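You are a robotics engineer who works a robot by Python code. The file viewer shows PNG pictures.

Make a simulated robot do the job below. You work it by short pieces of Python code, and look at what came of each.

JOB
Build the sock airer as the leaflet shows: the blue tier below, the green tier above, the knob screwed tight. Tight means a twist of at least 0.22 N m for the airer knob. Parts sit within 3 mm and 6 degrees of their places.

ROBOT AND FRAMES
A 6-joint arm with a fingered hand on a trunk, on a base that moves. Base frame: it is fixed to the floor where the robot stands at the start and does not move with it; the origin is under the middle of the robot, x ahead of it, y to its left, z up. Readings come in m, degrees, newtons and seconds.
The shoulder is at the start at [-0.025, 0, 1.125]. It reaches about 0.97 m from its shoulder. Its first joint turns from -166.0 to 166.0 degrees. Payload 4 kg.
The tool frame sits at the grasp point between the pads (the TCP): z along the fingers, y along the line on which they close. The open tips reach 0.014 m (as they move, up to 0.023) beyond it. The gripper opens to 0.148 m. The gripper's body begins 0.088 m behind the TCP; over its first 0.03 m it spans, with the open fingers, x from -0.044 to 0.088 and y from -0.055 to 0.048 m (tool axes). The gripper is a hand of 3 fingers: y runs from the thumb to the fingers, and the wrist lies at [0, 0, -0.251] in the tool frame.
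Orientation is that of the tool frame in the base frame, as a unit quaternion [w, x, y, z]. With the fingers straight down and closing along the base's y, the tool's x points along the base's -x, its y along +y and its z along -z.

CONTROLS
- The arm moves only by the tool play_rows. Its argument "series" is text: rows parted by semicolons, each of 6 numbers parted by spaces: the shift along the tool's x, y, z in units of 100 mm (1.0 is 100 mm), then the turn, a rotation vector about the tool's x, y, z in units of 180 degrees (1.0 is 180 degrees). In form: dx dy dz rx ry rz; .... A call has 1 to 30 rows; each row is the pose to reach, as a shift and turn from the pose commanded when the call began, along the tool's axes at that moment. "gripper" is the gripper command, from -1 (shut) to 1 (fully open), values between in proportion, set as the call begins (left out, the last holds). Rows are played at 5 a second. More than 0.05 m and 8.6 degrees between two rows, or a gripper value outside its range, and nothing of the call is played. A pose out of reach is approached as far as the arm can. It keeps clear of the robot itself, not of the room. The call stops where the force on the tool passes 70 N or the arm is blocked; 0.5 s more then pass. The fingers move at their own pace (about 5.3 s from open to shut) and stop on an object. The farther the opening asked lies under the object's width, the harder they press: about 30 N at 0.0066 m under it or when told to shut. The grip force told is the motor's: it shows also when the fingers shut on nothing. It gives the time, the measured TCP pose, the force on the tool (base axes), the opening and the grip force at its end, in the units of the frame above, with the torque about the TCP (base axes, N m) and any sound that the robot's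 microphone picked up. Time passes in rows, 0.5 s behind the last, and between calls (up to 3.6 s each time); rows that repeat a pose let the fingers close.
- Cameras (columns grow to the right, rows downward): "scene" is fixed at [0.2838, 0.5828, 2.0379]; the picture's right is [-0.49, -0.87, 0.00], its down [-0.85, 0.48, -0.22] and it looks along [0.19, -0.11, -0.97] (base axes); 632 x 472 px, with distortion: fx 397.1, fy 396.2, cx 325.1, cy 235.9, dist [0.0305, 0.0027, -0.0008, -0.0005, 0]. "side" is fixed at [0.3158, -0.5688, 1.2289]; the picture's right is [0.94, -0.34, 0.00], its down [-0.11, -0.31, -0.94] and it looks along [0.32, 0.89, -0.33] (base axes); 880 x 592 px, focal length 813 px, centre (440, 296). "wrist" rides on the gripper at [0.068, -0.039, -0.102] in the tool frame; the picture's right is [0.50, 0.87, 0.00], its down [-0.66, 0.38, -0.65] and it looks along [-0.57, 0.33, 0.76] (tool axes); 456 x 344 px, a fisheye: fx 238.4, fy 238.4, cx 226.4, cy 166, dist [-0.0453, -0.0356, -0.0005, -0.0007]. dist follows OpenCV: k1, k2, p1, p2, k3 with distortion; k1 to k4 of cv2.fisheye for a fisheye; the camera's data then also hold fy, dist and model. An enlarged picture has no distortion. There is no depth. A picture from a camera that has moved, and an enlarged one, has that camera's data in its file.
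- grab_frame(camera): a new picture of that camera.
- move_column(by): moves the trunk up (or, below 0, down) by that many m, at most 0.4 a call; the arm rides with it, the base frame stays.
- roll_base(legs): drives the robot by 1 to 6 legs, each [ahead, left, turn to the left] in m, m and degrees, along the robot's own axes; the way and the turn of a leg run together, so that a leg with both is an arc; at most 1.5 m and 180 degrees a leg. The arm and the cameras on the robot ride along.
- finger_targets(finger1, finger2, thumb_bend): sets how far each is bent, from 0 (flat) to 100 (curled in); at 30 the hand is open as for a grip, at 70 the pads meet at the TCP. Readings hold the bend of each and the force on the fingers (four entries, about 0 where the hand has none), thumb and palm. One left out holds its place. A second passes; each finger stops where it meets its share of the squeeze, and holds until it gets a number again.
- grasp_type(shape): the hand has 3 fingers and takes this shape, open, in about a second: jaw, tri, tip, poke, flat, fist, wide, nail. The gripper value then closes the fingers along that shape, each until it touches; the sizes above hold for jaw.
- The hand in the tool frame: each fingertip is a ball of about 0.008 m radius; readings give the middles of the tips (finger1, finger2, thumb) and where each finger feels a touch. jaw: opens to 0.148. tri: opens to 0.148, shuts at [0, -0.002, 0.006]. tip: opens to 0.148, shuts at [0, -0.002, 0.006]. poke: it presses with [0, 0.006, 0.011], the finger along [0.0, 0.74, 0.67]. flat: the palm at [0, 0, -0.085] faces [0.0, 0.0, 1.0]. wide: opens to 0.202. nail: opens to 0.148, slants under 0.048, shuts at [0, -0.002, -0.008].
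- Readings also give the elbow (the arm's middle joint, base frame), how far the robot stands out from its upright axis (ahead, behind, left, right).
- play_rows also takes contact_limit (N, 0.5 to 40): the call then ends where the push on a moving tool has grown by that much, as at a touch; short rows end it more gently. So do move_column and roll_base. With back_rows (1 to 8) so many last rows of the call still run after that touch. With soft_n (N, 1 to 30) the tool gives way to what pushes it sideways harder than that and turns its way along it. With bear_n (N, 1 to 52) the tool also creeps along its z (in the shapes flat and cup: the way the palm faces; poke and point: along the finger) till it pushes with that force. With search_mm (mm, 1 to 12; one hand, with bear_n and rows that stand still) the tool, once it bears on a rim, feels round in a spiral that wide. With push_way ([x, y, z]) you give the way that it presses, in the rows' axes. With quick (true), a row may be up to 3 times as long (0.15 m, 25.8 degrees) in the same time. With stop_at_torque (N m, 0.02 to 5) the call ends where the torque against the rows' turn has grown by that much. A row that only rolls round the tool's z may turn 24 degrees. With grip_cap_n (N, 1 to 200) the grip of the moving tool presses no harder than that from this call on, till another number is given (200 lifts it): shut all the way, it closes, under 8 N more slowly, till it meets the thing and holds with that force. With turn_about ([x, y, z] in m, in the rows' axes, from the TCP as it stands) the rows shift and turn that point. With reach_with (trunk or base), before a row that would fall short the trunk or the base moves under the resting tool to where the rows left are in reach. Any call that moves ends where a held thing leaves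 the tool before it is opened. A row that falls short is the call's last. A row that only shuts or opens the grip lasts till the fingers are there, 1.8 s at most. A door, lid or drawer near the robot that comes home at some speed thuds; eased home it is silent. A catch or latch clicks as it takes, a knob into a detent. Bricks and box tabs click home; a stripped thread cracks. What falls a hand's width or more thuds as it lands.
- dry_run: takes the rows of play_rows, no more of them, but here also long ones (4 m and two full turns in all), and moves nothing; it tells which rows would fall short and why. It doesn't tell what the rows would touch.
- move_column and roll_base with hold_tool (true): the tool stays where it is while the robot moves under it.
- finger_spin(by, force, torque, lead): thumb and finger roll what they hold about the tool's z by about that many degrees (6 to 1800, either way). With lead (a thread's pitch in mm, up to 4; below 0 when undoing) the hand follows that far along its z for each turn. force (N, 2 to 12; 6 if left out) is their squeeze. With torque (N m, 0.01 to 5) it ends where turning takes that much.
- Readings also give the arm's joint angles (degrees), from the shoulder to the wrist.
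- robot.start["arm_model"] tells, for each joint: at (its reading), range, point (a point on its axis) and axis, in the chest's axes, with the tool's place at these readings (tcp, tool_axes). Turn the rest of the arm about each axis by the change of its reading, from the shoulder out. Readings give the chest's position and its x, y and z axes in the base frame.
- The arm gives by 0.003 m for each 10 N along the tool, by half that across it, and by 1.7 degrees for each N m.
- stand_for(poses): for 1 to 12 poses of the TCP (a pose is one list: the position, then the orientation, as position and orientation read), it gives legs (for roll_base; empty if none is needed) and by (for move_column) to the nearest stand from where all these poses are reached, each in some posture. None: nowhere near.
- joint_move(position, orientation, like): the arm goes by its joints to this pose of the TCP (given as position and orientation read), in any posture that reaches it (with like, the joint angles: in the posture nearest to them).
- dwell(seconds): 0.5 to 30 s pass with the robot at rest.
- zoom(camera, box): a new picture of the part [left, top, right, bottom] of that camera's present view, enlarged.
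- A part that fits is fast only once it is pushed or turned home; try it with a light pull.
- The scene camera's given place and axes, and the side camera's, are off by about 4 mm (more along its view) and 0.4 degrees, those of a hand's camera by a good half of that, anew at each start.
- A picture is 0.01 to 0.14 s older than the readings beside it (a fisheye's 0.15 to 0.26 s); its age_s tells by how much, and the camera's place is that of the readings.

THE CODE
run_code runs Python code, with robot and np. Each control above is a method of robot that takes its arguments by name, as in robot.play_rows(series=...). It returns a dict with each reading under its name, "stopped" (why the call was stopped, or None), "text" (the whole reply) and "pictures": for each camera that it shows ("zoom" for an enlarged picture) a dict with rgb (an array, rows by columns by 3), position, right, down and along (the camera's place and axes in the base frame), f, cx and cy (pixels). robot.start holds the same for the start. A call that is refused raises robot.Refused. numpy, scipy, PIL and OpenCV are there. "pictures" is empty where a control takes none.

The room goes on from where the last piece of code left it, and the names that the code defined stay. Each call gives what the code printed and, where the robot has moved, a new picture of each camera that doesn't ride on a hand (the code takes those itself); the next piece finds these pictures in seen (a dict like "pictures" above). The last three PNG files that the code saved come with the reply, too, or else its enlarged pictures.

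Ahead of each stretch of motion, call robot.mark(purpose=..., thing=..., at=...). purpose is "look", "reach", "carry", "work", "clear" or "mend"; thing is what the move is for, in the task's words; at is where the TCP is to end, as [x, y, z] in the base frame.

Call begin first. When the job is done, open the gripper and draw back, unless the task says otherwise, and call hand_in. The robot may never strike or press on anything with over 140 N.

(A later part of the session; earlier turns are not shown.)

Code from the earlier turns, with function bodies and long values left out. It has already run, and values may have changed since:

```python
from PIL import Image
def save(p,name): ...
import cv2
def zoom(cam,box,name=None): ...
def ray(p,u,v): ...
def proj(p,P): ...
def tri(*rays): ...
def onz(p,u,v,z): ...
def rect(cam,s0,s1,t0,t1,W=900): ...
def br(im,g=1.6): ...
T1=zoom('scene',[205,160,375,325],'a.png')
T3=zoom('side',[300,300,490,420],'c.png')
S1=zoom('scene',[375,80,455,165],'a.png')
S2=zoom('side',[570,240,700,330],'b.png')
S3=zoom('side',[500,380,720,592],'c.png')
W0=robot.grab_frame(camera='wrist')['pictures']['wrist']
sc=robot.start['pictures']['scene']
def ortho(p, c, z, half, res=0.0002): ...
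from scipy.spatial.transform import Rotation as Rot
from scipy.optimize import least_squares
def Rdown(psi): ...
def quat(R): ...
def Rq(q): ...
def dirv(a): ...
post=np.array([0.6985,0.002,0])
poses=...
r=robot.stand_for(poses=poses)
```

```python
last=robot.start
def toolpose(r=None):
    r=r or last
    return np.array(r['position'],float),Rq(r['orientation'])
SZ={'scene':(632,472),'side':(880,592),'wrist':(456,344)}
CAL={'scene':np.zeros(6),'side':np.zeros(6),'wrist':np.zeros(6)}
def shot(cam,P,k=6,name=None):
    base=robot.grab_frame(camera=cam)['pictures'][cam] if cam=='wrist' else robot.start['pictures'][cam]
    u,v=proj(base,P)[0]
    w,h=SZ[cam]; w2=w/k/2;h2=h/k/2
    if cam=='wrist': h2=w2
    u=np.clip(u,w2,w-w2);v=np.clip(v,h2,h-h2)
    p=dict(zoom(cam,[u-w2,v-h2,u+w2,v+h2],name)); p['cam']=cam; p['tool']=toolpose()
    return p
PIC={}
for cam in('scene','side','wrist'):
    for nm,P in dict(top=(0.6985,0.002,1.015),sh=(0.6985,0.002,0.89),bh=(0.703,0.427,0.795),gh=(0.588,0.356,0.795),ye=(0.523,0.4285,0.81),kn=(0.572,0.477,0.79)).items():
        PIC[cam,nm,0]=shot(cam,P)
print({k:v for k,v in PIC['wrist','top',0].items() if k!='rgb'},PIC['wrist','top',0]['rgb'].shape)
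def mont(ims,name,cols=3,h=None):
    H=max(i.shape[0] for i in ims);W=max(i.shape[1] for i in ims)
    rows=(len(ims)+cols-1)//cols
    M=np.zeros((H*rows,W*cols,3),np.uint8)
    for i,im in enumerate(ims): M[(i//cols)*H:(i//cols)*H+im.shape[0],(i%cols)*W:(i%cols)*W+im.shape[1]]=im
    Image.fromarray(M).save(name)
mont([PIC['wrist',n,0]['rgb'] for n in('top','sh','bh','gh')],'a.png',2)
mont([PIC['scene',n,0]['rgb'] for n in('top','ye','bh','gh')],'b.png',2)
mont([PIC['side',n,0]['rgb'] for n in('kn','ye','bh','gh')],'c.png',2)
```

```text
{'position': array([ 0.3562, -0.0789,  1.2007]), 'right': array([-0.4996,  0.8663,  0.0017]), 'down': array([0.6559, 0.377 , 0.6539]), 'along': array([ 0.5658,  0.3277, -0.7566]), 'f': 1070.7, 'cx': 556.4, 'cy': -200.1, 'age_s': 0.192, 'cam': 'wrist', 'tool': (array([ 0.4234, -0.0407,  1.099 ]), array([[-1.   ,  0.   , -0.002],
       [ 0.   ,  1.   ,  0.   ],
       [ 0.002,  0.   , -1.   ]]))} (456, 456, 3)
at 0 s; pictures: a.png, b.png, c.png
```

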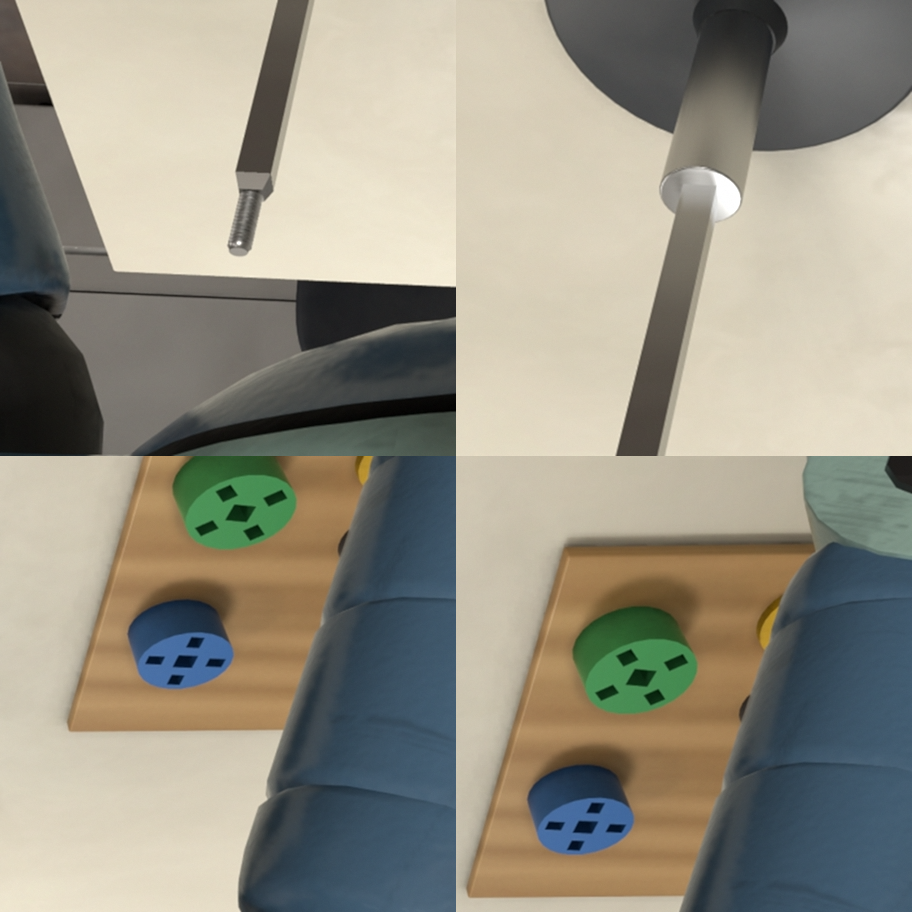

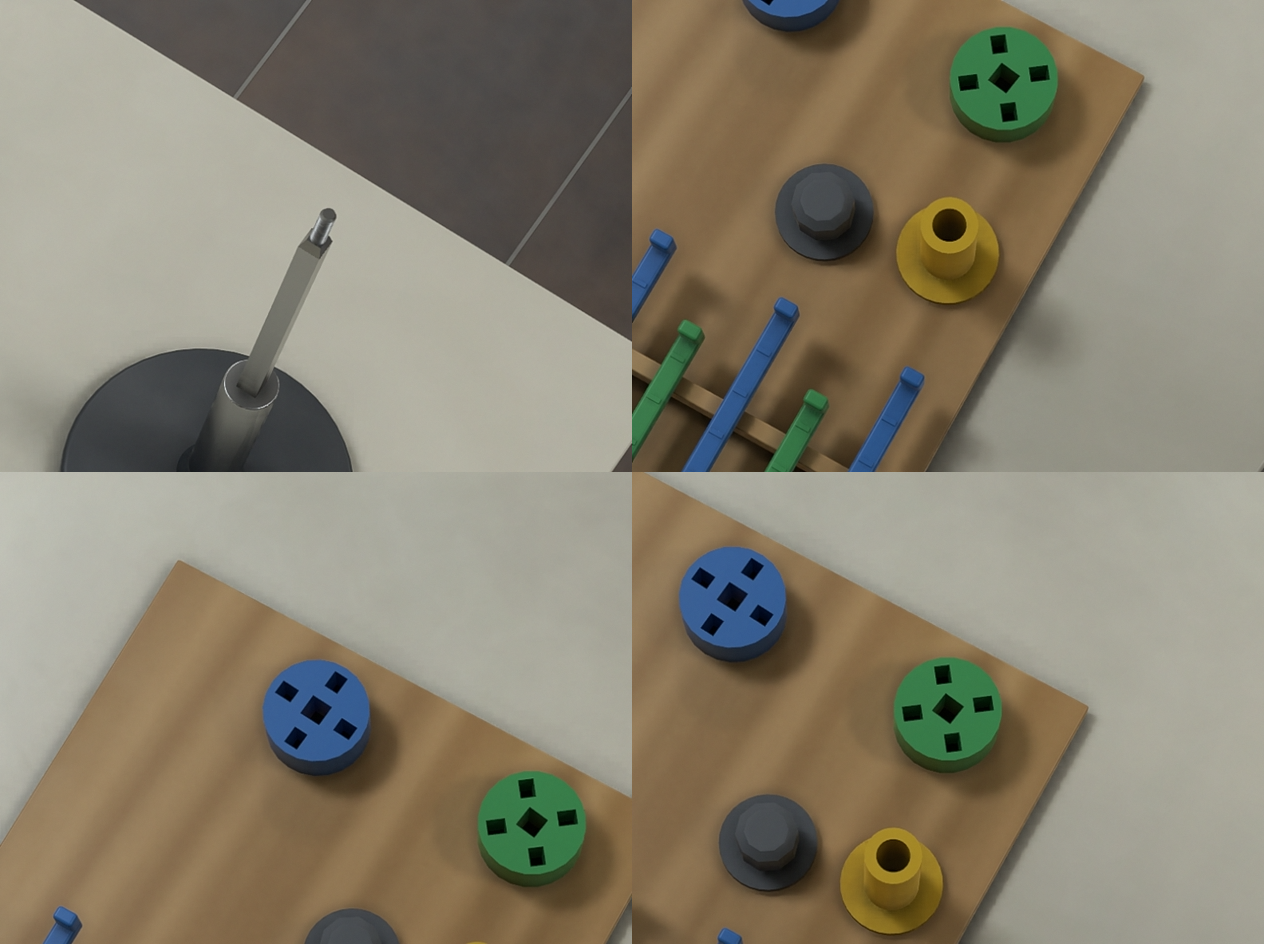

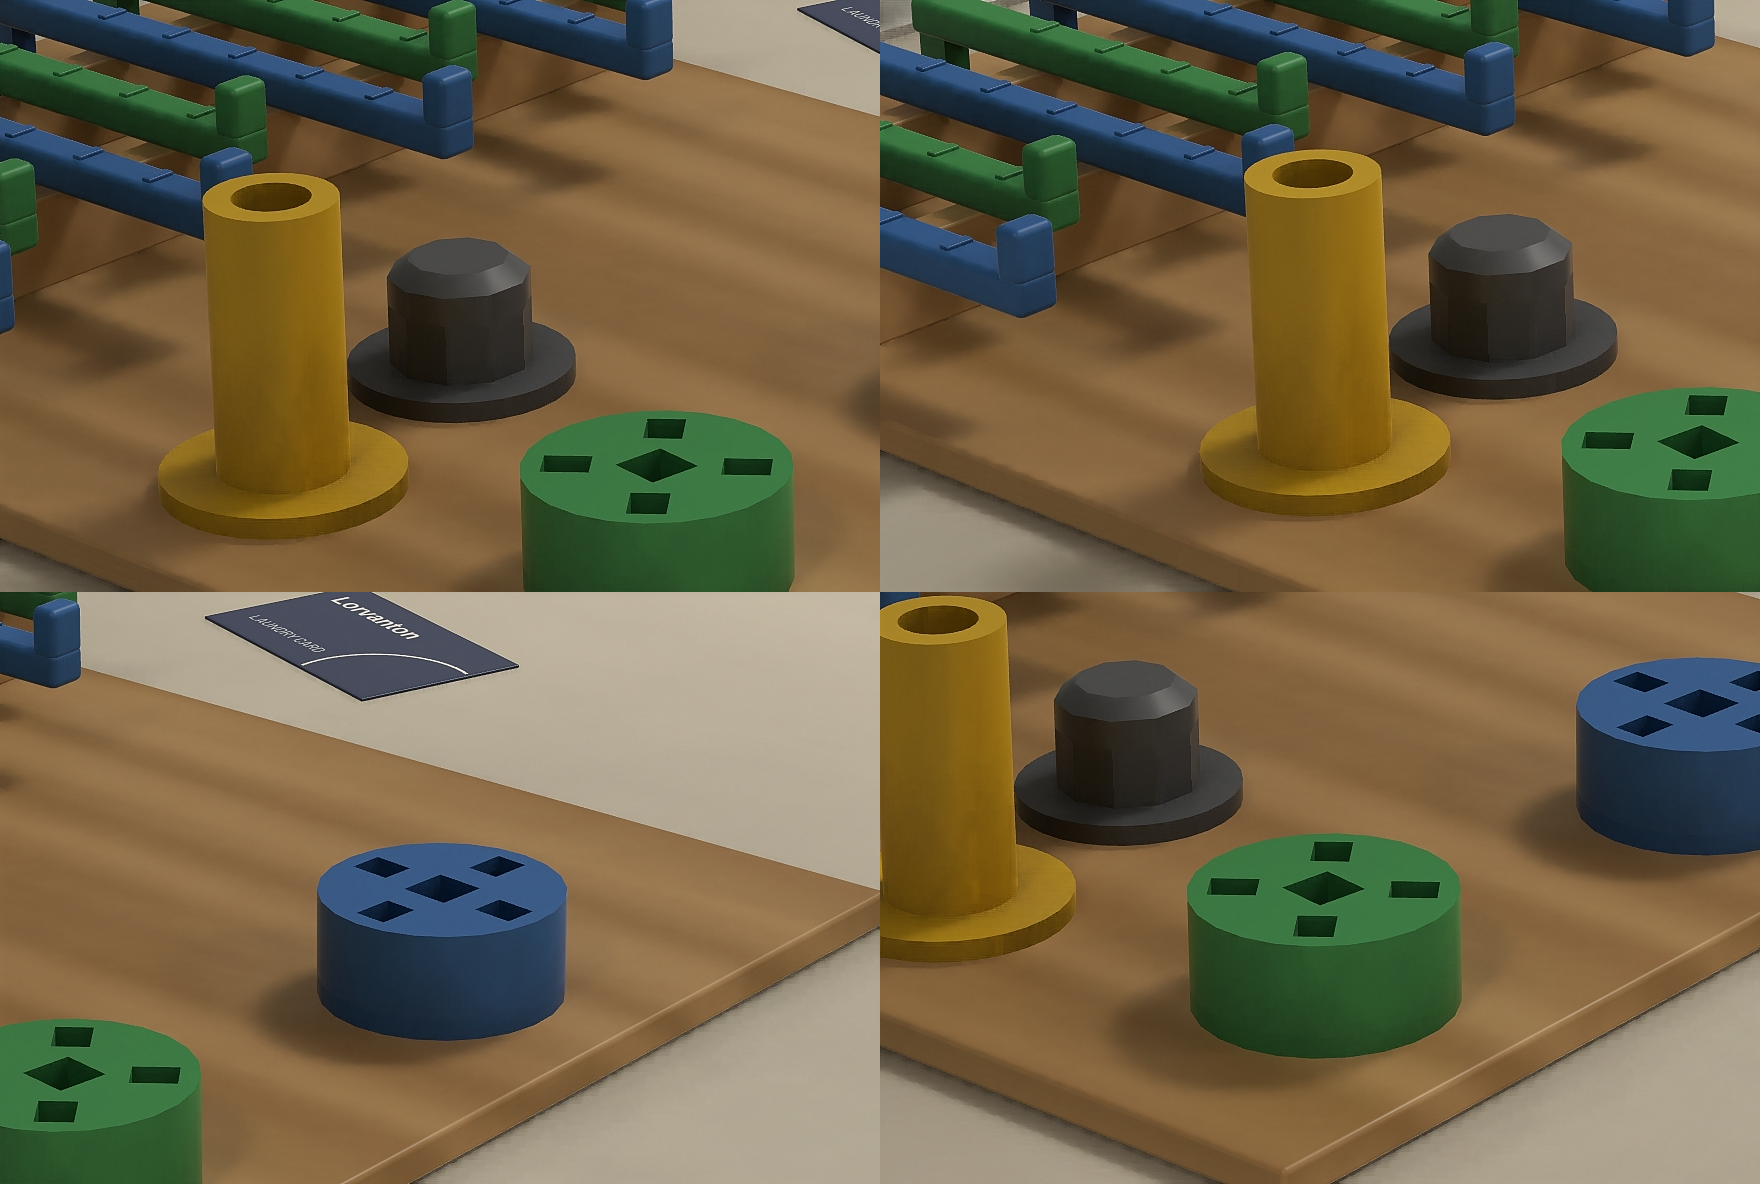

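```python
from scipy.ndimage import map_coordinates,gaussian_filter
G=dict(scene=np.zeros(6),side=np.zeros(6),wrist=np.zeros(6),
       hubd=np.array([0.029,0.0128,0.0108,0.0088,0.019,0.026]),
       bh=np.array([0.703,0.4271,0.7944,np.radians(26.5)]),gh=np.array([0.5882,0.3557,0.7949,np.radians(67.5)]),
       post=np.array([0.6988,0.001,1.0118,np.radians(24.8)]),postd=np.array([0.012,0.0245,0.134,0.0145]))
def cam_of(p,g):
    c=g[p['cam']]; dp,dr=c[:3],c[3:]
    if p['cam']=='wrist':
        Rt=p['tool'][1]; dp=Rt@dp; dr=Rt@dr
        if 'jit' in p and p['jit'] in g: dp=dp+g[p['jit']][:3]; dr=dr+g[p['jit']][3:]
    if '_R' not in p:
        U,_,Vt=np.linalg.svd(np.stack([p['right'],p['down'],p['along']],1)); p['_R']=U@Vt
    return p['position']+dp, Rot.from_rotvec(dr).as_matrix()@p['_R']
def pj(p,P,g=None):
    o,R=cam_of(p,g or G); c=(np.atleast_2d(P)-o)@R
    return np.stack([p['cx']+p['f']*c[:,0]/c[:,2],p['cy']+p['f']*c[:,1]/c[:,2]],1)-0.5
def ry(p,u,v):
    o,R=cam_of(p,G); d=R@np.array([(u+.5-p['cx'])/p['f'],(v+.5-p['cy'])/p['f'],1]); return o,d/np.linalg.norm(d)
def oz(p,u,v,z):
    o,d=ry(p,u,v); return o+d*(z-o[2])/d[2]
def Rz(a): return np.array([[np.cos(a),-np.sin(a),0],[np.sin(a),np.cos(a),0],[0,0,1.]])
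def poseR(q):
    R=Rz(q[3])
    if len(q)>4: R=R@Rot.from_rotvec([q[4],q[5],0]).as_matrix()
    return R
def seg(a,b,n=5,m=0.2):
    a=np.array(a,float);b=np.array(b,float);t=np.linspace(m,1-m,n)[:,None]
    return np.hstack([a+(b-a)*t,np.tile((b-a)/np.linalg.norm(b-a),(n,1))])
def circ(r,z,angs):
    a=np.array(angs);return np.stack([r*np.cos(a),r*np.sin(a),0*a+z,-np.sin(a),np.cos(a),0*a],1)
def rot6(S,R): return np.hstack([S[:,:3]@R.T,S[:,3:]@R.T])
def place(S,q):
    S=rot6(S,poseR(q));S[:,:3]+=q[:3];return S
def rectl(x0,x1,y0,y1,z=0,n=4):
    c=[(x0,y0,z),(x1,y0,z),(x1,y1,z),(x0,y1,z)]
    return np.vstack([seg(c[i],c[(i+1)%4],n) for i in range(4)])
def hub_model(key,green,bottom=True,centre=True):
    def f(g,p):
        r,a,sl,sw,sr,h=g['hubd'];q=g[key]
        S=[rot6(rectl(sr-sl/2,sr+sl/2,-sw/2,sw/2),Rz(k*np.pi/2)) for k in range(4)]
        if centre:S.append(rot6(rectl(-a/2,a/2,-a/2,a/2),Rz(np.pi/4*green)))
        S.append(circ(r,0,np.linspace(0,2*np.pi,48,endpoint=False)))
        if bottom and p['cam']=='side':
            d=p['position']-q[:3];az=np.arctan2(d[1],d[0])-q[3]
            S.append(circ(r,-h,az+np.linspace(-1.3,1.3,20)))
        return place(np.vstack(S),q)
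    return f
def post_model(key='post',zlo=-0.125,shoulder=True):
    def f(g,p):
        a,hs,hl,rs=g['postd'];q=g[key]
        d=Rz(-G[key][3])@(p['position']-G[key][:3]);az=np.arctan2(d[1],d[0])
        vis=[np.cos(az-k*np.pi/2)>0.03 for k in range(4)]
        S=[]
        for k in range(4):
            R=Rz(k*np.pi/2)
            if vis[k] or vis[(k+1)%4]: S.append(rot6(seg((a/2,a/2,zlo),(a/2,a/2,0),24,0.02),R))
            if vis[k]: S.append(rot6(seg((a/2,-a/2,0),(a/2,a/2,0),6),R))
        S.append(circ(0.003,hs,az+np.pi+np.linspace(-0.6,0.6,6)))
        return place(np.vstack(S),q)
    return f
def find(p,model,rad,thr=4):
    S=model(G,p);uv=pj(p,S[:,:3]);t=pj(p,S[:,:3]+1e-4*S[:,3:])-uv
    t/=np.linalg.norm(t,axis=1)[:,None]+1e-12;n=np.stack([-t[:,1],t[:,0]],1)
    if '_f' not in p: p['_f']=gaussian_filter(p['rgb'].astype(float),(0.8,0.8,0))
    im=p['_f'];H,W=im.shape[:2]
    s=np.arange(-rad-1,rad+1.01,0.25)
    prof=0
    for o in(-1.5,0,1.5):
        Q=uv[:,None]+n[:,None]*s[None,:,None]+t[:,None]*o
        prof=prof+np.stack([map_coordinates(im[...,c],[Q[...,1],Q[...,0]],order=1,mode='nearest') for c in range(3)],-1)/3
    gr=np.linalg.norm(prof[:,8:]-prof[:,:-8],axis=-1)/2;ss=s[4:-4]
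    i=(gr*np.exp(-0.5*(ss/rad/0.9)**2)).argmax(1)
    off=np.zeros(len(uv));ok=np.zeros(len(uv),bool)
    for j,k in enumerate(i):
        while 0<k<len(ss)-1 and max(gr[j,k-1],gr[j,k+1])>gr[j,k]: k+=1 if gr[j,k+1]>gr[j,k-1] else -1
        if 1<k<len(ss)-2 and gr[j,k]>thr:
            a,b,c=gr[j,k-2],gr[j,k],gr[j,k+2];den=a-2*b+c
            off[j]=ss[k]+(np.clip(0.25*(a-c)/den,-.3,.3) if den<0 else 0);ok[j]=True
    ok&=(uv[:,0]>rad+2)&(uv[:,0]<W-rad-3)&(uv[:,1]>rad+2)&(uv[:,1]<H-rad-3)
    if 'mask' in p: ok&=p['mask'][np.clip(uv[:,1].astype(int),0,H-1),np.clip(uv[:,0].astype(int),0,W-1)]
    return dict(p=p,model=model,ok=ok,uv=(uv+n*off[:,None])[ok],n=n[ok])
PRI={'scene':(np.zeros(6),np.array([.004]*3+[.005]*3)),'side':(np.zeros(6),np.array([.004]*3+[.005]*3)),'wrist':(np.zeros(6),np.array([.002]*3+[.003]*3))}
def resid(o,g): return ((pj(o['p'],o['model'](g,o['p'])[o['ok'],:3],g)-o['uv'])*o['n']).sum(1)
def solve(obs,free,extra=None,fs=0.7,pri=None):
    pr=dict(PRI);pr.update(pri or {})
    sz=[len(G[k]) for k in free];x0=np.concatenate([G[k] for k in free])
    def un(x):
        g=dict(G);i=0
        for k,s in zip(free,sz): g[k]=x0[i:i+s]+x[i:i+s]*1e-3;i+=s
        return g
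    def f(x):
        g=un(x);r=np.concatenate([resid(o,g) for o in obs])
        r=np.sign(r)*fs*np.sqrt(np.log1p((r/fs)**2))
        L=[r]+[(g[k]-pr[k][0])/pr[k][1] for k in free if k in pr]
        if extra: L.append(np.array(extra(g)))
        return np.concatenate(L)
    s=least_squares(f,np.zeros(len(x0)),diff_step=None,method='lm',max_nfev=40*len(x0))
    G.update(un(s.x))
    try: sd=np.sqrt(np.diag(np.linalg.inv(s.jac.T@s.jac)))*1e-3
    except Exception: sd=np.zeros(len(x0))
    out={};i=0
    for k,n in zip(free,sz): out[k]=sd[i:i+n];i+=n
    return out
def draw(obs_or_pairs,scale=1):
    ims={}
    for o in obs_or_pairs:
        p=o['p'];im=ims.setdefault(id(p),cv2.resize(p['rgb'],None,fx=scale,fy=scale,interpolation=cv2.INTER_CUBIC))
        uv=(pj(p,o['model'](G,p)[:,:3])+.5)*scale-.5
        r=np.full(len(uv),9.);r[o['ok']]=np.abs(resid(o,G)) if o['ok'].any() else 0
        for (u,v),e in zip(uv,r):
            if abs(u)<5000 and abs(v)<5000: cv2.circle(im,(int(round(u)),int(round(v))),1,(255,255,0) if e<1 else (255,0,0),-1)
    return list(ims.values())
def lock(p,model,key,rads=(10,5,3,2)):
    # find the edges in one picture with the thing's pose free, then restore the pose
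    keep=G[key].copy()
    for rad in rads:
        o=find(p,model,rad)
        if o['ok'].sum()<6: break
        solve([o],[key],fs=rad/4,pri={key:(keep,np.array([.003]*3+[.03]*(len(keep)-3)))})
    o=find(p,model,rads[-1]); r=resid(o,G) if o['ok'].any() else np.array([9])
    o['fit']=G[key].copy();o['med']=np.median(np.abs(r));o['im']=draw([o])[0]
    G[key]=keep;return o
mb=hub_model('bh',0);mg=hub_model('gh',1);mp=post_model()
OBS=[]
for cam in('scene','side','wrist'):
    for nm,m,k in(('bh',mb,'bh'),('gh',mg,'gh'),('top',mp,'post'),('sh',mp,'post')):
        o=lock(PIC[cam,nm,0],m,k,(14,8,5,3,2));OBS.append(o);print(cam,nm,o['ok'].sum(),round(o['med'],2),o['fit'])
mont([o['im'] for o in OBS[:4]],'a.png',2);mont([o['im'] for o in OBS[4:8]],'b.png',2);mont([o['im'] for o in OBS[8:]],'c.png',2)
```

```text
scene bh 128 0.44 [0.7007 0.4277 0.7978 0.4618]
scene gh 128 0.42 [0.5868 0.3569 0.7983 1.1825]
scene top 87 0.06 [0.6968 0.0024 1.0105 0.4319]
scene sh 86 0.06 [0.6968 0.0022 1.0105 0.4322]
side bh 147 0.44 [0.7008 0.4199 0.7977 0.4593]
side gh 138 0.4 [0.5866 0.3484 0.7983 1.1784]
side top 35 0.17 [ 0.6984 -0.001   1.0123  0.4288]
side sh 31 0.25 [ 0.6979 -0.0015  1.0118  0.4292]
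wrist bh 127 0.23 [0.7085 0.4228 0.7947 0.4577]
wrist gh 128 0.26 [0.5947 0.3532 0.7948 1.1772]
wrist top 62 0.2 [0.6993 0.0006 1.0097 0.4233]
wrist sh 56 0.15 [0.7018 0.0013 1.0118 0.424 ]
at 0 s; pictures: a.png, b.png, c.png
```

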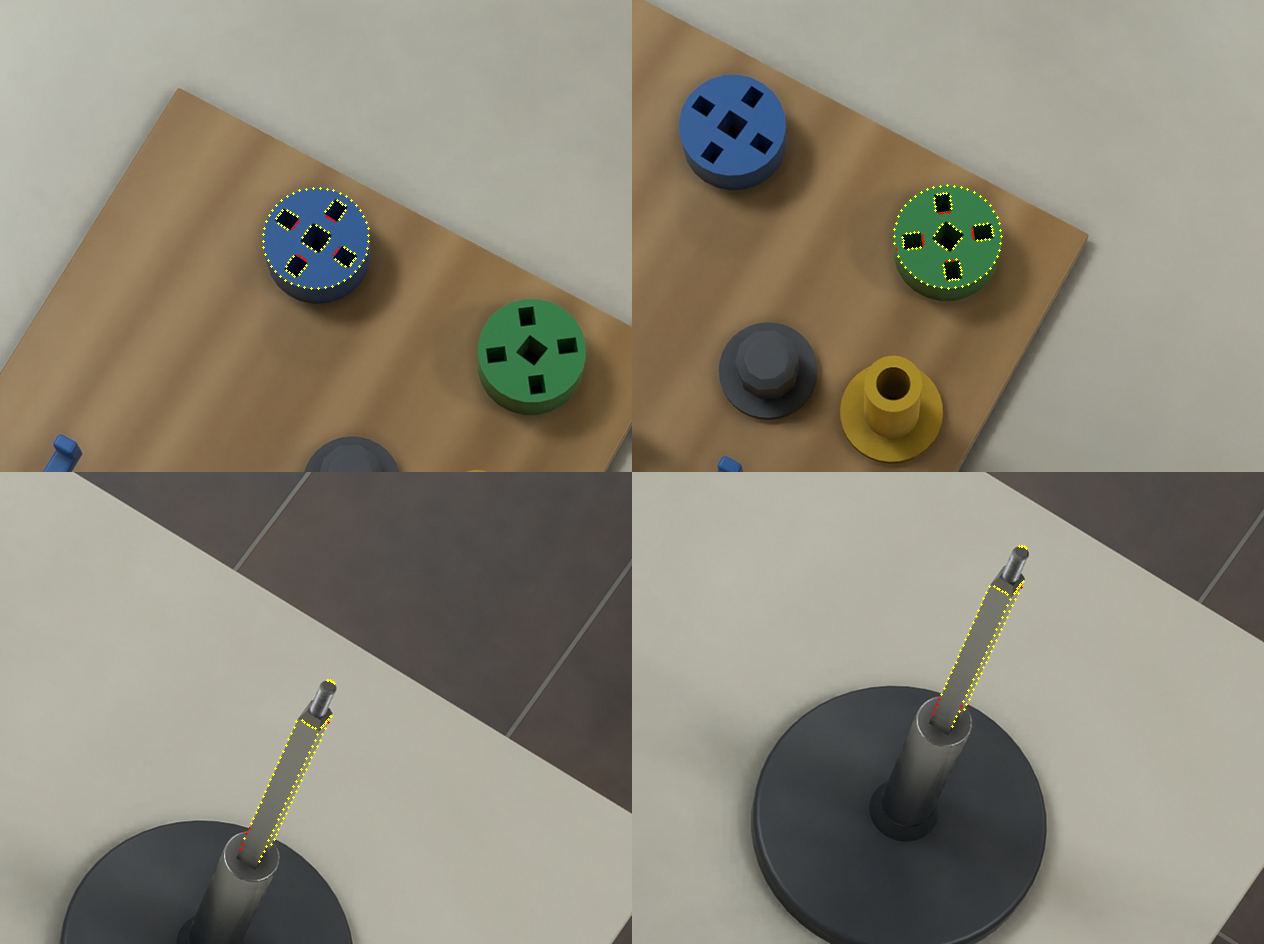

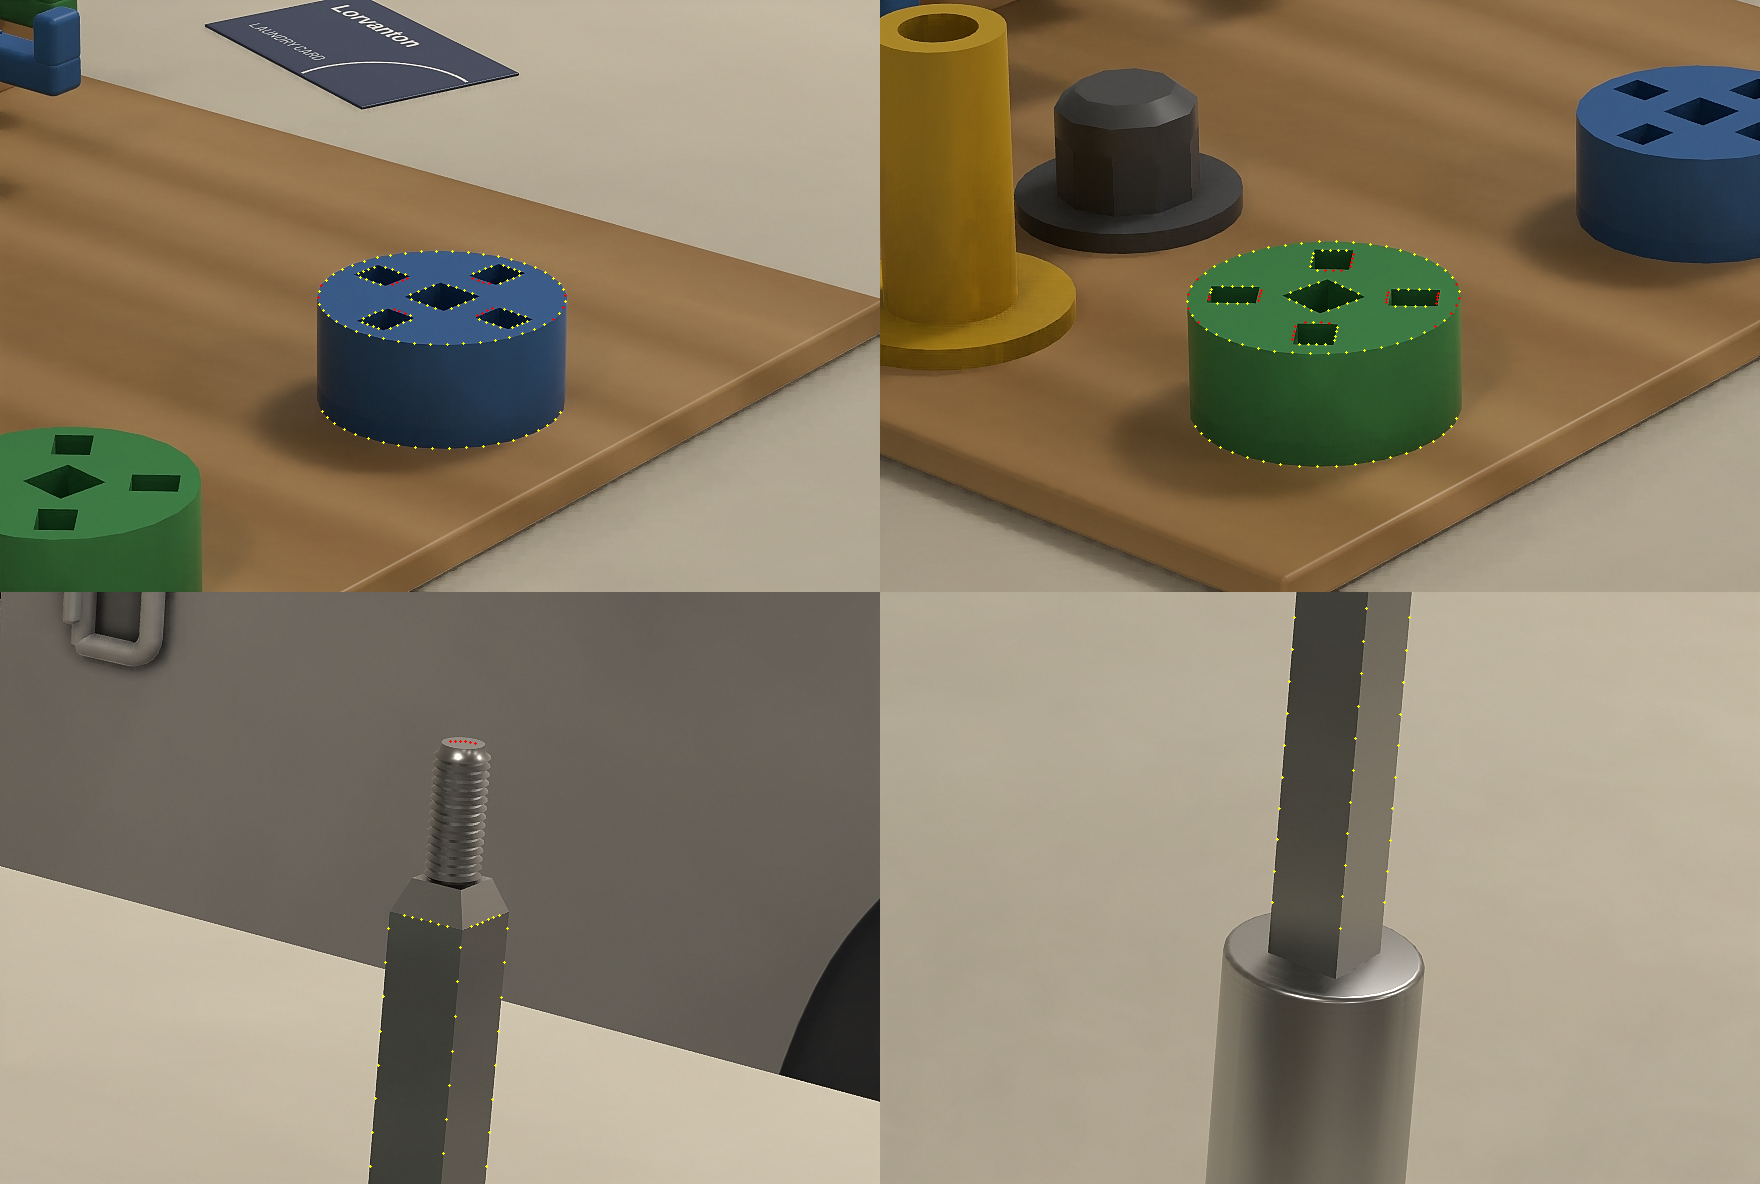

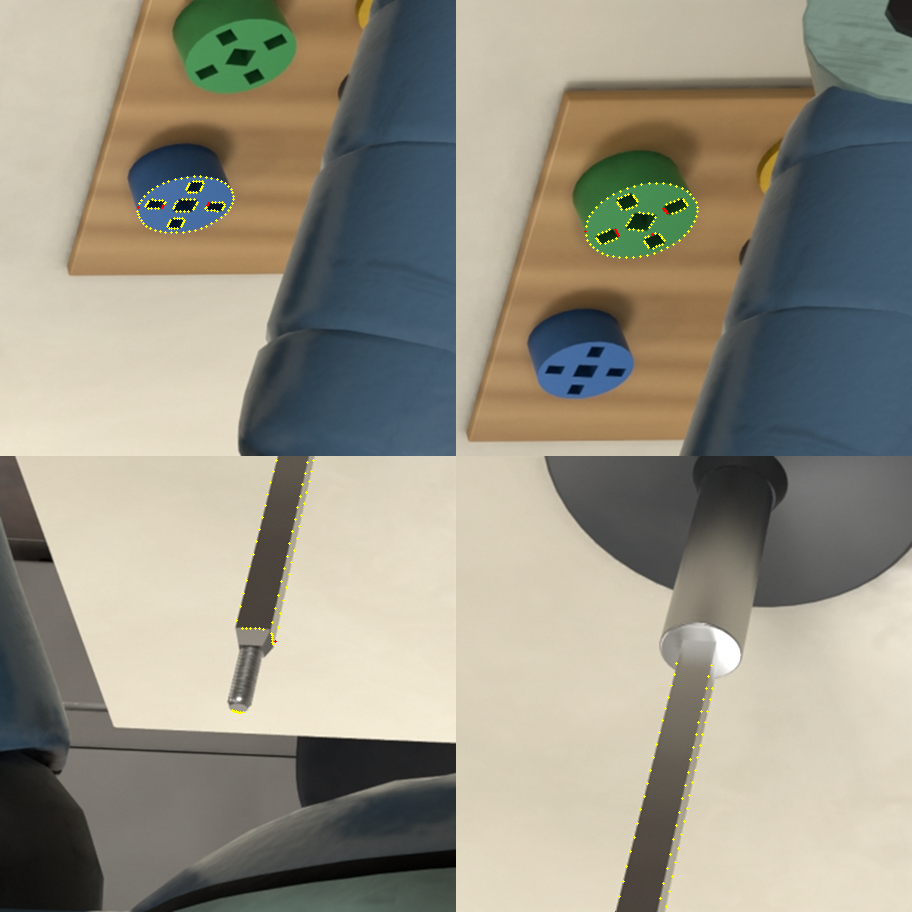

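```python
import time
PRI['hubd']=(G['hubd'].copy(),np.ones(6)*0.001);PRI['postd']=(G['postd'].copy(),np.array([.0001,.001,.001,.001]))
ex=lambda g:[(g['bh'][2]-g['gh'][2])/0.00005]
FREE=['scene','side','wrist','hubd','postd','bh','gh','post']
t=time.time()
solve(OBS,FREE,ex,fs=5);sd=solve(OBS,FREE,ex,fs=0.7)
print(time.time()-t)
for k in FREE: print(k,G[k],sd[k])
print([round(float(np.median(np.abs(resid(o,G)))),2) for o in OBS])
for cam in('scene','side'):
    for i,P in enumerate([(0.415,0.57,0.80),(0.49,0.60,0.80),(0.56,0.645,0.80),(0.625,0.69,0.80)]):
        PIC[cam,'arm',i]=shot(cam,P)
mont([PIC['scene','arm',i]['rgb'] for i in (0,3)],'a.png',2)
zoom('side',[195,302,255,342],'b.png');zoom('side',[245,312,305,352],'c.png')
```

```text
2.2506065368652344
scene [ 0.0049  0.0032  0.0001 -0.0013 -0.001  -0.0035] [0.0027 0.0033 0.0032 0.0023 0.0018 0.0022]
side [ 0.0024  0.0046 -0.0055  0.0005 -0.0022 -0.003 ] [0.0021 0.0024 0.0017 0.0005 0.0004 0.0022]
wrist [ 0.0018 -0.0019 -0.0013  0.0005 -0.0007 -0.0037] [0.0017 0.0017 0.0017 0.0006 0.001  0.0022]
hubd [0.0293 0.0125 0.0104 0.0084 0.0195 0.026 ] [0.0001 0.0001 0.0001 0.0001 0.0001 0.0001]
postd [0.012  0.025  0.134  0.0145] [0.     0.0002 0.001  0.001 ]
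bh [0.7085 0.4269 0.7921 0.458 ] [0.0024 0.0026 0.0025 0.0037]
gh [0.5939 0.3561 0.7921 1.1815] [0.0021 0.0023 0.0025 0.0031]
post [0.702  0.001  1.0085 0.428 ] [0.0021 0.0019 0.002  0.0041]
[0.1, 0.1, 0.11, 0.08, 0.09, 0.18, 0.05, 0.09, 0.14, 0.11, 0.13, 0.08]
at 0 s; pictures: a.png, b.png, c.png
```

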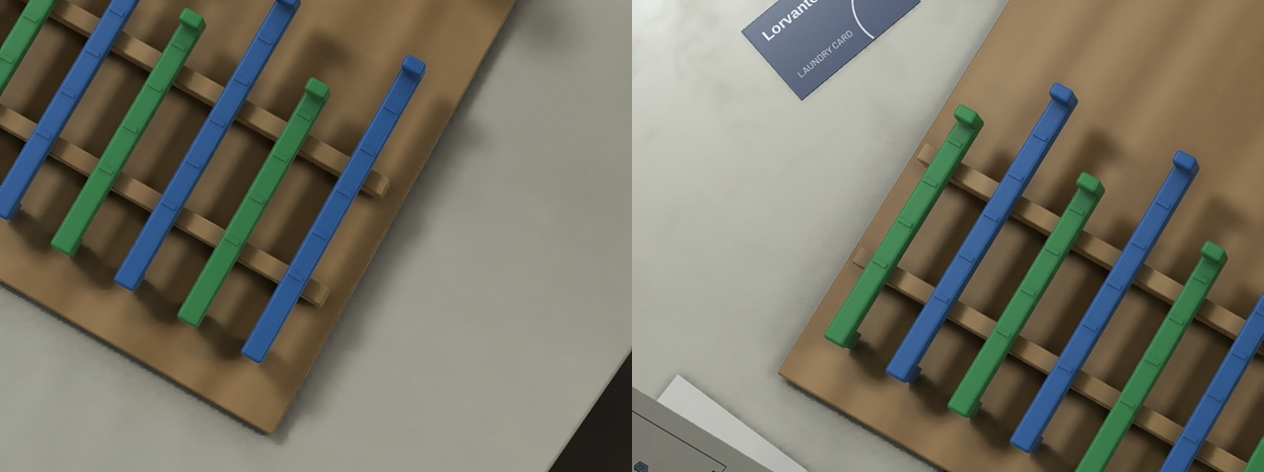

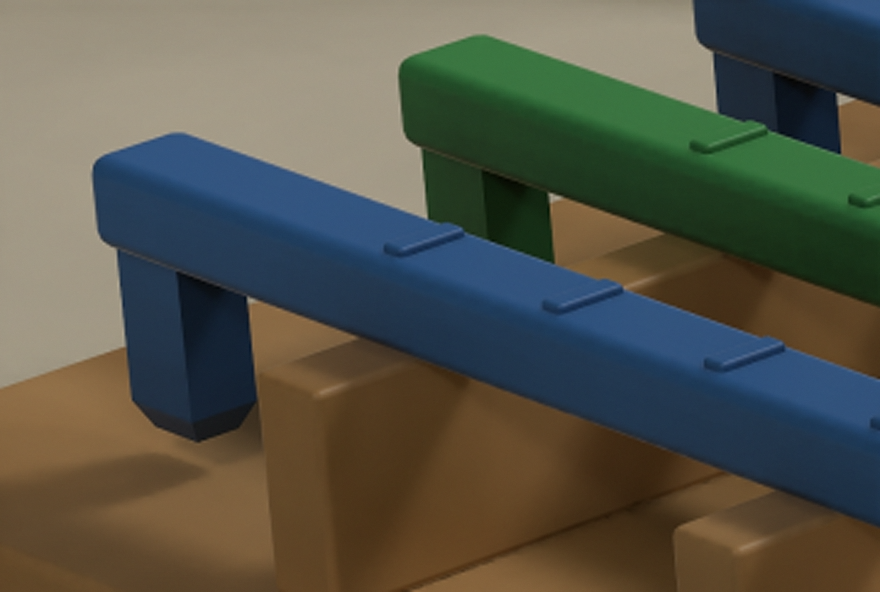

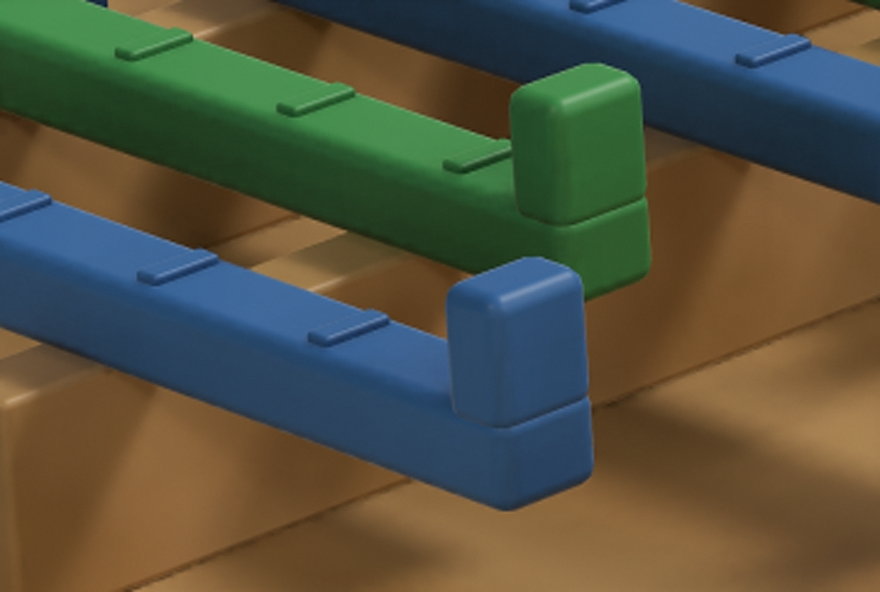

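```python
th=np.radians(20);V=np.array([[np.sin(th),-(1-np.cos(th))],[1-np.cos(th),np.sin(th)]])/th
leg=np.linalg.solve(V,[0.194,0.2225]);print(leg)
robot.mark(purpose='reach',thing='blue hub',at=[0.7085,0.427,0.80])
last=robot.roll_base(legs=[[float(leg[0]),float(leg[1]),20.]])
print(last['text'])
save(robot.grab_frame(camera='wrist')['pictures']['wrist'],'a.png')
```

```text
[0.2309 0.1864]
t: 2.1
position: [0.605, 0.3426, 1.0971]
orientation: [0.0, -0.181, 0.983, 0.0]
ft_force: [-0.4, 0.0, 0.9]
wrist_torque: [-0.04, 0.01, 0.02]
finger_gap: 0.1479
gripper_force: 0.2
shape: jaw
bend: [30.0, 30.0, 30.0]
finger forces: [0.0, 0.0, 0.0, 0.0, 0.1, 0.0]
fingertips: [[0.0713, 0.0409, 0.006], [-0.0709, 0.0412, 0.0057], [-0.0004, -0.0816, 0.0055]]
joint angles: [5.6, 6.4, 0.0, 104.2, 0.8, 61.8, -95.9]
elbow: [0.293, 0.257, 1.4802]
trunk travel left (down, up): [-0.274, 0.043]
robot x, y, heading: [0.1888, 0.2279, 20.7]
stands out: [0.508, 0.277, 0.336, 0.26]
chest position: [0.1434, 0.2109, 1.1286]
chest axes: [[0.9259, 0.3532, -0.1345], [-0.3565, 0.9343, -0.0011], [0.1252, 0.049, 0.9909]]
at 2 s; pictures: scene, side, a.png
```

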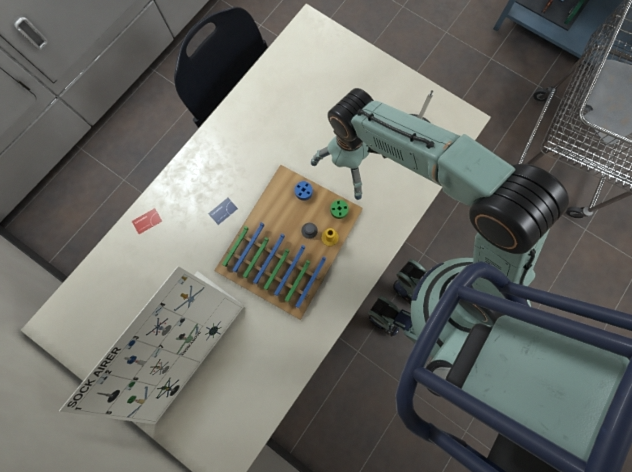

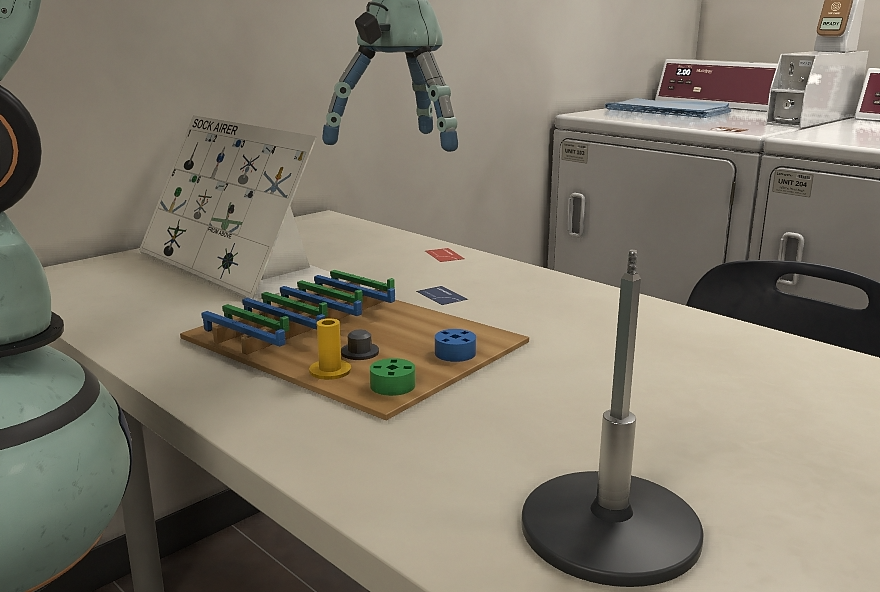

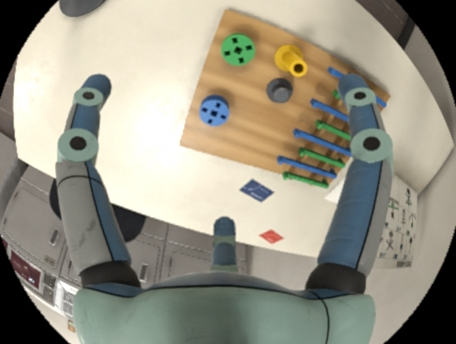

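```python
def camR(p):
    U,_,Vt=np.linalg.svd(np.stack([p['right'],p['down'],p['along']],1));return U@Vt
W1=robot.grab_frame(camera='wrist')['pictures']['wrist']
for W,r in((W0,robot.start),(W1,last)):
    P,R=toolpose(r);print(R.T@camR(W),R.T@(W['position']-P))
JIT=[]
def addjit(pics,name):
    G[name]=np.zeros(6);PRI[name]=(np.zeros(6),np.array([.0002]*3+[.0005]*3));JIT.append(name)
    for p in pics:p['jit']=name
addjit([o['p'] for o in OBS if o['p']['cam']=='wrist'],'j0')
new=[lock(shot('wrist',G[k][:3]),m,k,(20,12,6,3,2)) for k,m in(('bh',mb),('gh',mg))]
for o in new: print(o['fit'],o['med'],o['ok'].sum())
addjit([o['p'] for o in new],'j1');OBS+=new
solve(OBS,FREE+JIT,ex,fs=5);sd=solve(OBS,FREE+JIT,ex,fs=0.7)
for k in FREE+JIT: print(k,G[k],sd[k])
print([round(float(np.median(np.abs(resid(o,G)))),2) for o in OBS])
mont([o['im'] for o in new],'a.png',2)
AM=robot.start['arm_model']
def fk(q,r=None):
    r=r or last
    R=np.eye(3);t=np.zeros(3)
    for i in range(7):
        a=np.array(AM['axis'][i]);
        if np.linalg.norm(a)<.5: continue
        Ri=Rot.from_rotvec(a/np.linalg.norm(a)*np.radians(q[i]-AM['at'][i])).as_matrix();pt=np.array(AM['point'][i])
        t=t+R@(pt-Ri@pt);R=R@Ri
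    C=np.array(r['chest axes']).T
    return np.array(r['chest position'])+C@(R@np.array(AM['tcp'])+t),C@R@np.array(AM['tool_axes']).T
def ik(P,R,q0):
    idx=[0,1,3,4,5,6]
    def f(x):
        q=np.zeros(7);q[idx]=x;p,r=fk(q)
        return np.r_[(p-P),Rot.from_matrix(r.T@R).as_rotvec()*.3]
    s=least_squares(f,np.array(q0)[idx]);q=np.zeros(7);q[idx]=s.x
    return q,np.linalg.norm(s.fun)
print(fk(last['joint angles']))
for pz in poses: print(np.round(pz[:3],3),*[np.round(v,3) for v in ik(np.array(pz[:3]),Rq(pz[3:]),[0,30,0,70,0,70,0])])
```

```text
[[ 0.4996 -0.6546 -0.5673]
 [ 0.8663  0.377   0.3278]
 [-0.0007 -0.6552  0.7555]] [ 0.0674 -0.0382 -0.1016]
[[ 0.5002 -0.6557 -0.5655]
 [ 0.8659  0.3796  0.3258]
 [ 0.001  -0.6526  0.7577]] [ 0.0675 -0.0392 -0.1021]
[0.7112 0.4345 0.7914 0.4654] 0.10179945105773844 128
[0.5971 0.3632 0.7914 1.1888] 0.12414422595660685 128
scene [ 0.0028  0.0092  0.0109  0.0022  0.0013 -0.0004] [0.0023 0.0028 0.0021 0.0022 0.0017 0.0016]
side [ 0.0019 -0.001  -0.0081  0.0004 -0.0021  0.0003] [0.002  0.0021 0.0017 0.0004 0.0004 0.0015]
wrist [ 0.0051 -0.0001  0.0007  0.0016 -0.0007 -0.0034] [0.0015 0.0015 0.0017 0.0007 0.0011 0.0014]
hubd [0.0298 0.0126 0.0105 0.0085 0.0198 0.0263] [0.0001 0.0001 0.0001 0.0001 0.     0.0001]
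postd [0.0122 0.0254 0.134  0.0145] [0.     0.0002 0.001  0.001 ]
bh [0.71   0.4365 0.7833 0.4625] [0.0018 0.0016 0.0019 0.0027]
gh [0.594  0.3643 0.7834 1.1856] [0.0017 0.0015 0.0019 0.0024]
post [0.7047 0.0044 1.0029 0.4311] [0.0019 0.0018 0.0017 0.0038]
j0 [ 0.      0.0001 -0.0001  0.0001 -0.0001  0.0009] [0.0002 0.0002 0.0002 0.0005 0.0005 0.0005]
j1 [-0.     -0.0001  0.0001 -0.0002 -0.     -0.0008] [0.0002 0.0002 0.0002 0.0005 0.0005 0.0005]
[0.11, 0.11, 0.11, 0.08, 0.1, 0.18, 0.06, 0.1, 0.24, 0.22, 0.08, 0.06, 0.14, 0.17]
(array([0.6045, 0.3431, 1.0975]), array([[-0.9345, -0.356 , -0.0007],
       [-0.3561,  0.9345, -0.0023],
       [ 0.0016, -0.0019, -1.    ]]))
[0.703 0.427 0.8  ] [-0.255 48.134  0.    87.006  0.056 37.136 -5.907] 0.0
[0.638 0.708 0.8  ] [-25.154  63.804   0.     53.044  -3.869  56.188  16.992] 0.0
[0.638 0.708 0.86 ] [-25.442  57.913   0.     54.774  -3.738  60.358  16.973] 0.0
[0.413 0.572 0.8  ] [-34.029  37.27    0.    118.887 -13.991  17.895  37.008] 0.0
[0.698 0.002 1.09 ] [ 45.857  26.955   0.     77.105   5.922  70.687 -51.681] 0.0
[0.771 0.036 0.92 ] [  38.717   45.695    0.      71.237    5.808   57.204 -135.535] 0.0
[0.665 0.075 0.92 ] [ 38.136  30.798   0.    100.966   7.153  42.411 132.905] 0.0
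[ 0.732 -0.071  0.92 ] [ 49.077  47.349   0.     69.845   6.939  57.969 -56.432] 0.0
[0.726 0.077 1.06 ] [  37.26    27.897    0.      79.372    5.147   66.695 -177.969] 0.0
[0.623 0.03  1.06 ] [46.267 16.678  0.    99.106  6.561 59.074 81.691] 0.0
[ 0.671 -0.073  1.06 ] [ 53.659  30.486   0.     77.542   6.776  67.573 -14.927] 0.0
[ 0.774 -0.026  1.06 ] [ 45.024  42.873   0.     53.537   5.629  78.218 -94.837] 0.0
at 2 s; pictures: a.png
```

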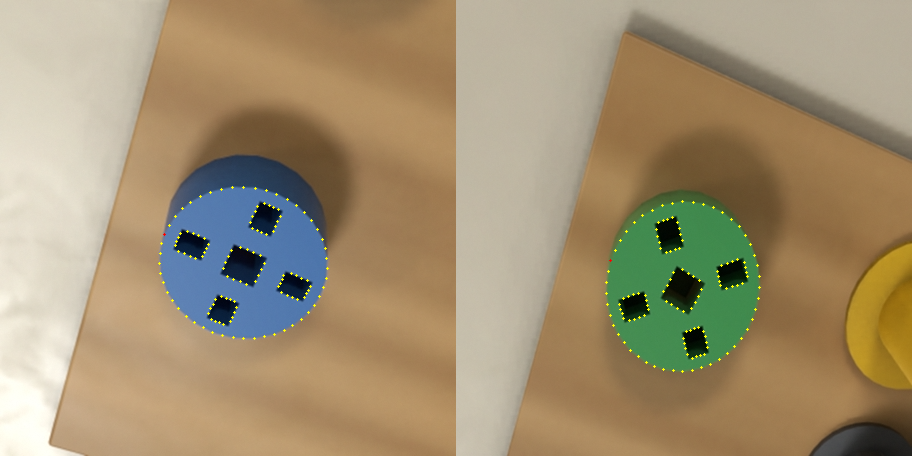

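```python
P,R=toolpose()
Hs=shot('side',P+[0,0,0.03],5.5,'a.png');Hc=shot('scene',P+[0,0,0.02],6,'b.png')
Hw=[shot('wrist',P+R@np.array(v),3.5) for v in([0.066,0.038,-0.02],[0,-0.076,-0.02],[-0.066,0.038,-0.02])]
mont([p['rgb'] for p in Hw],'c.png',3)
```

```text
at 2 s; pictures: a.png, b.png, c.png
```

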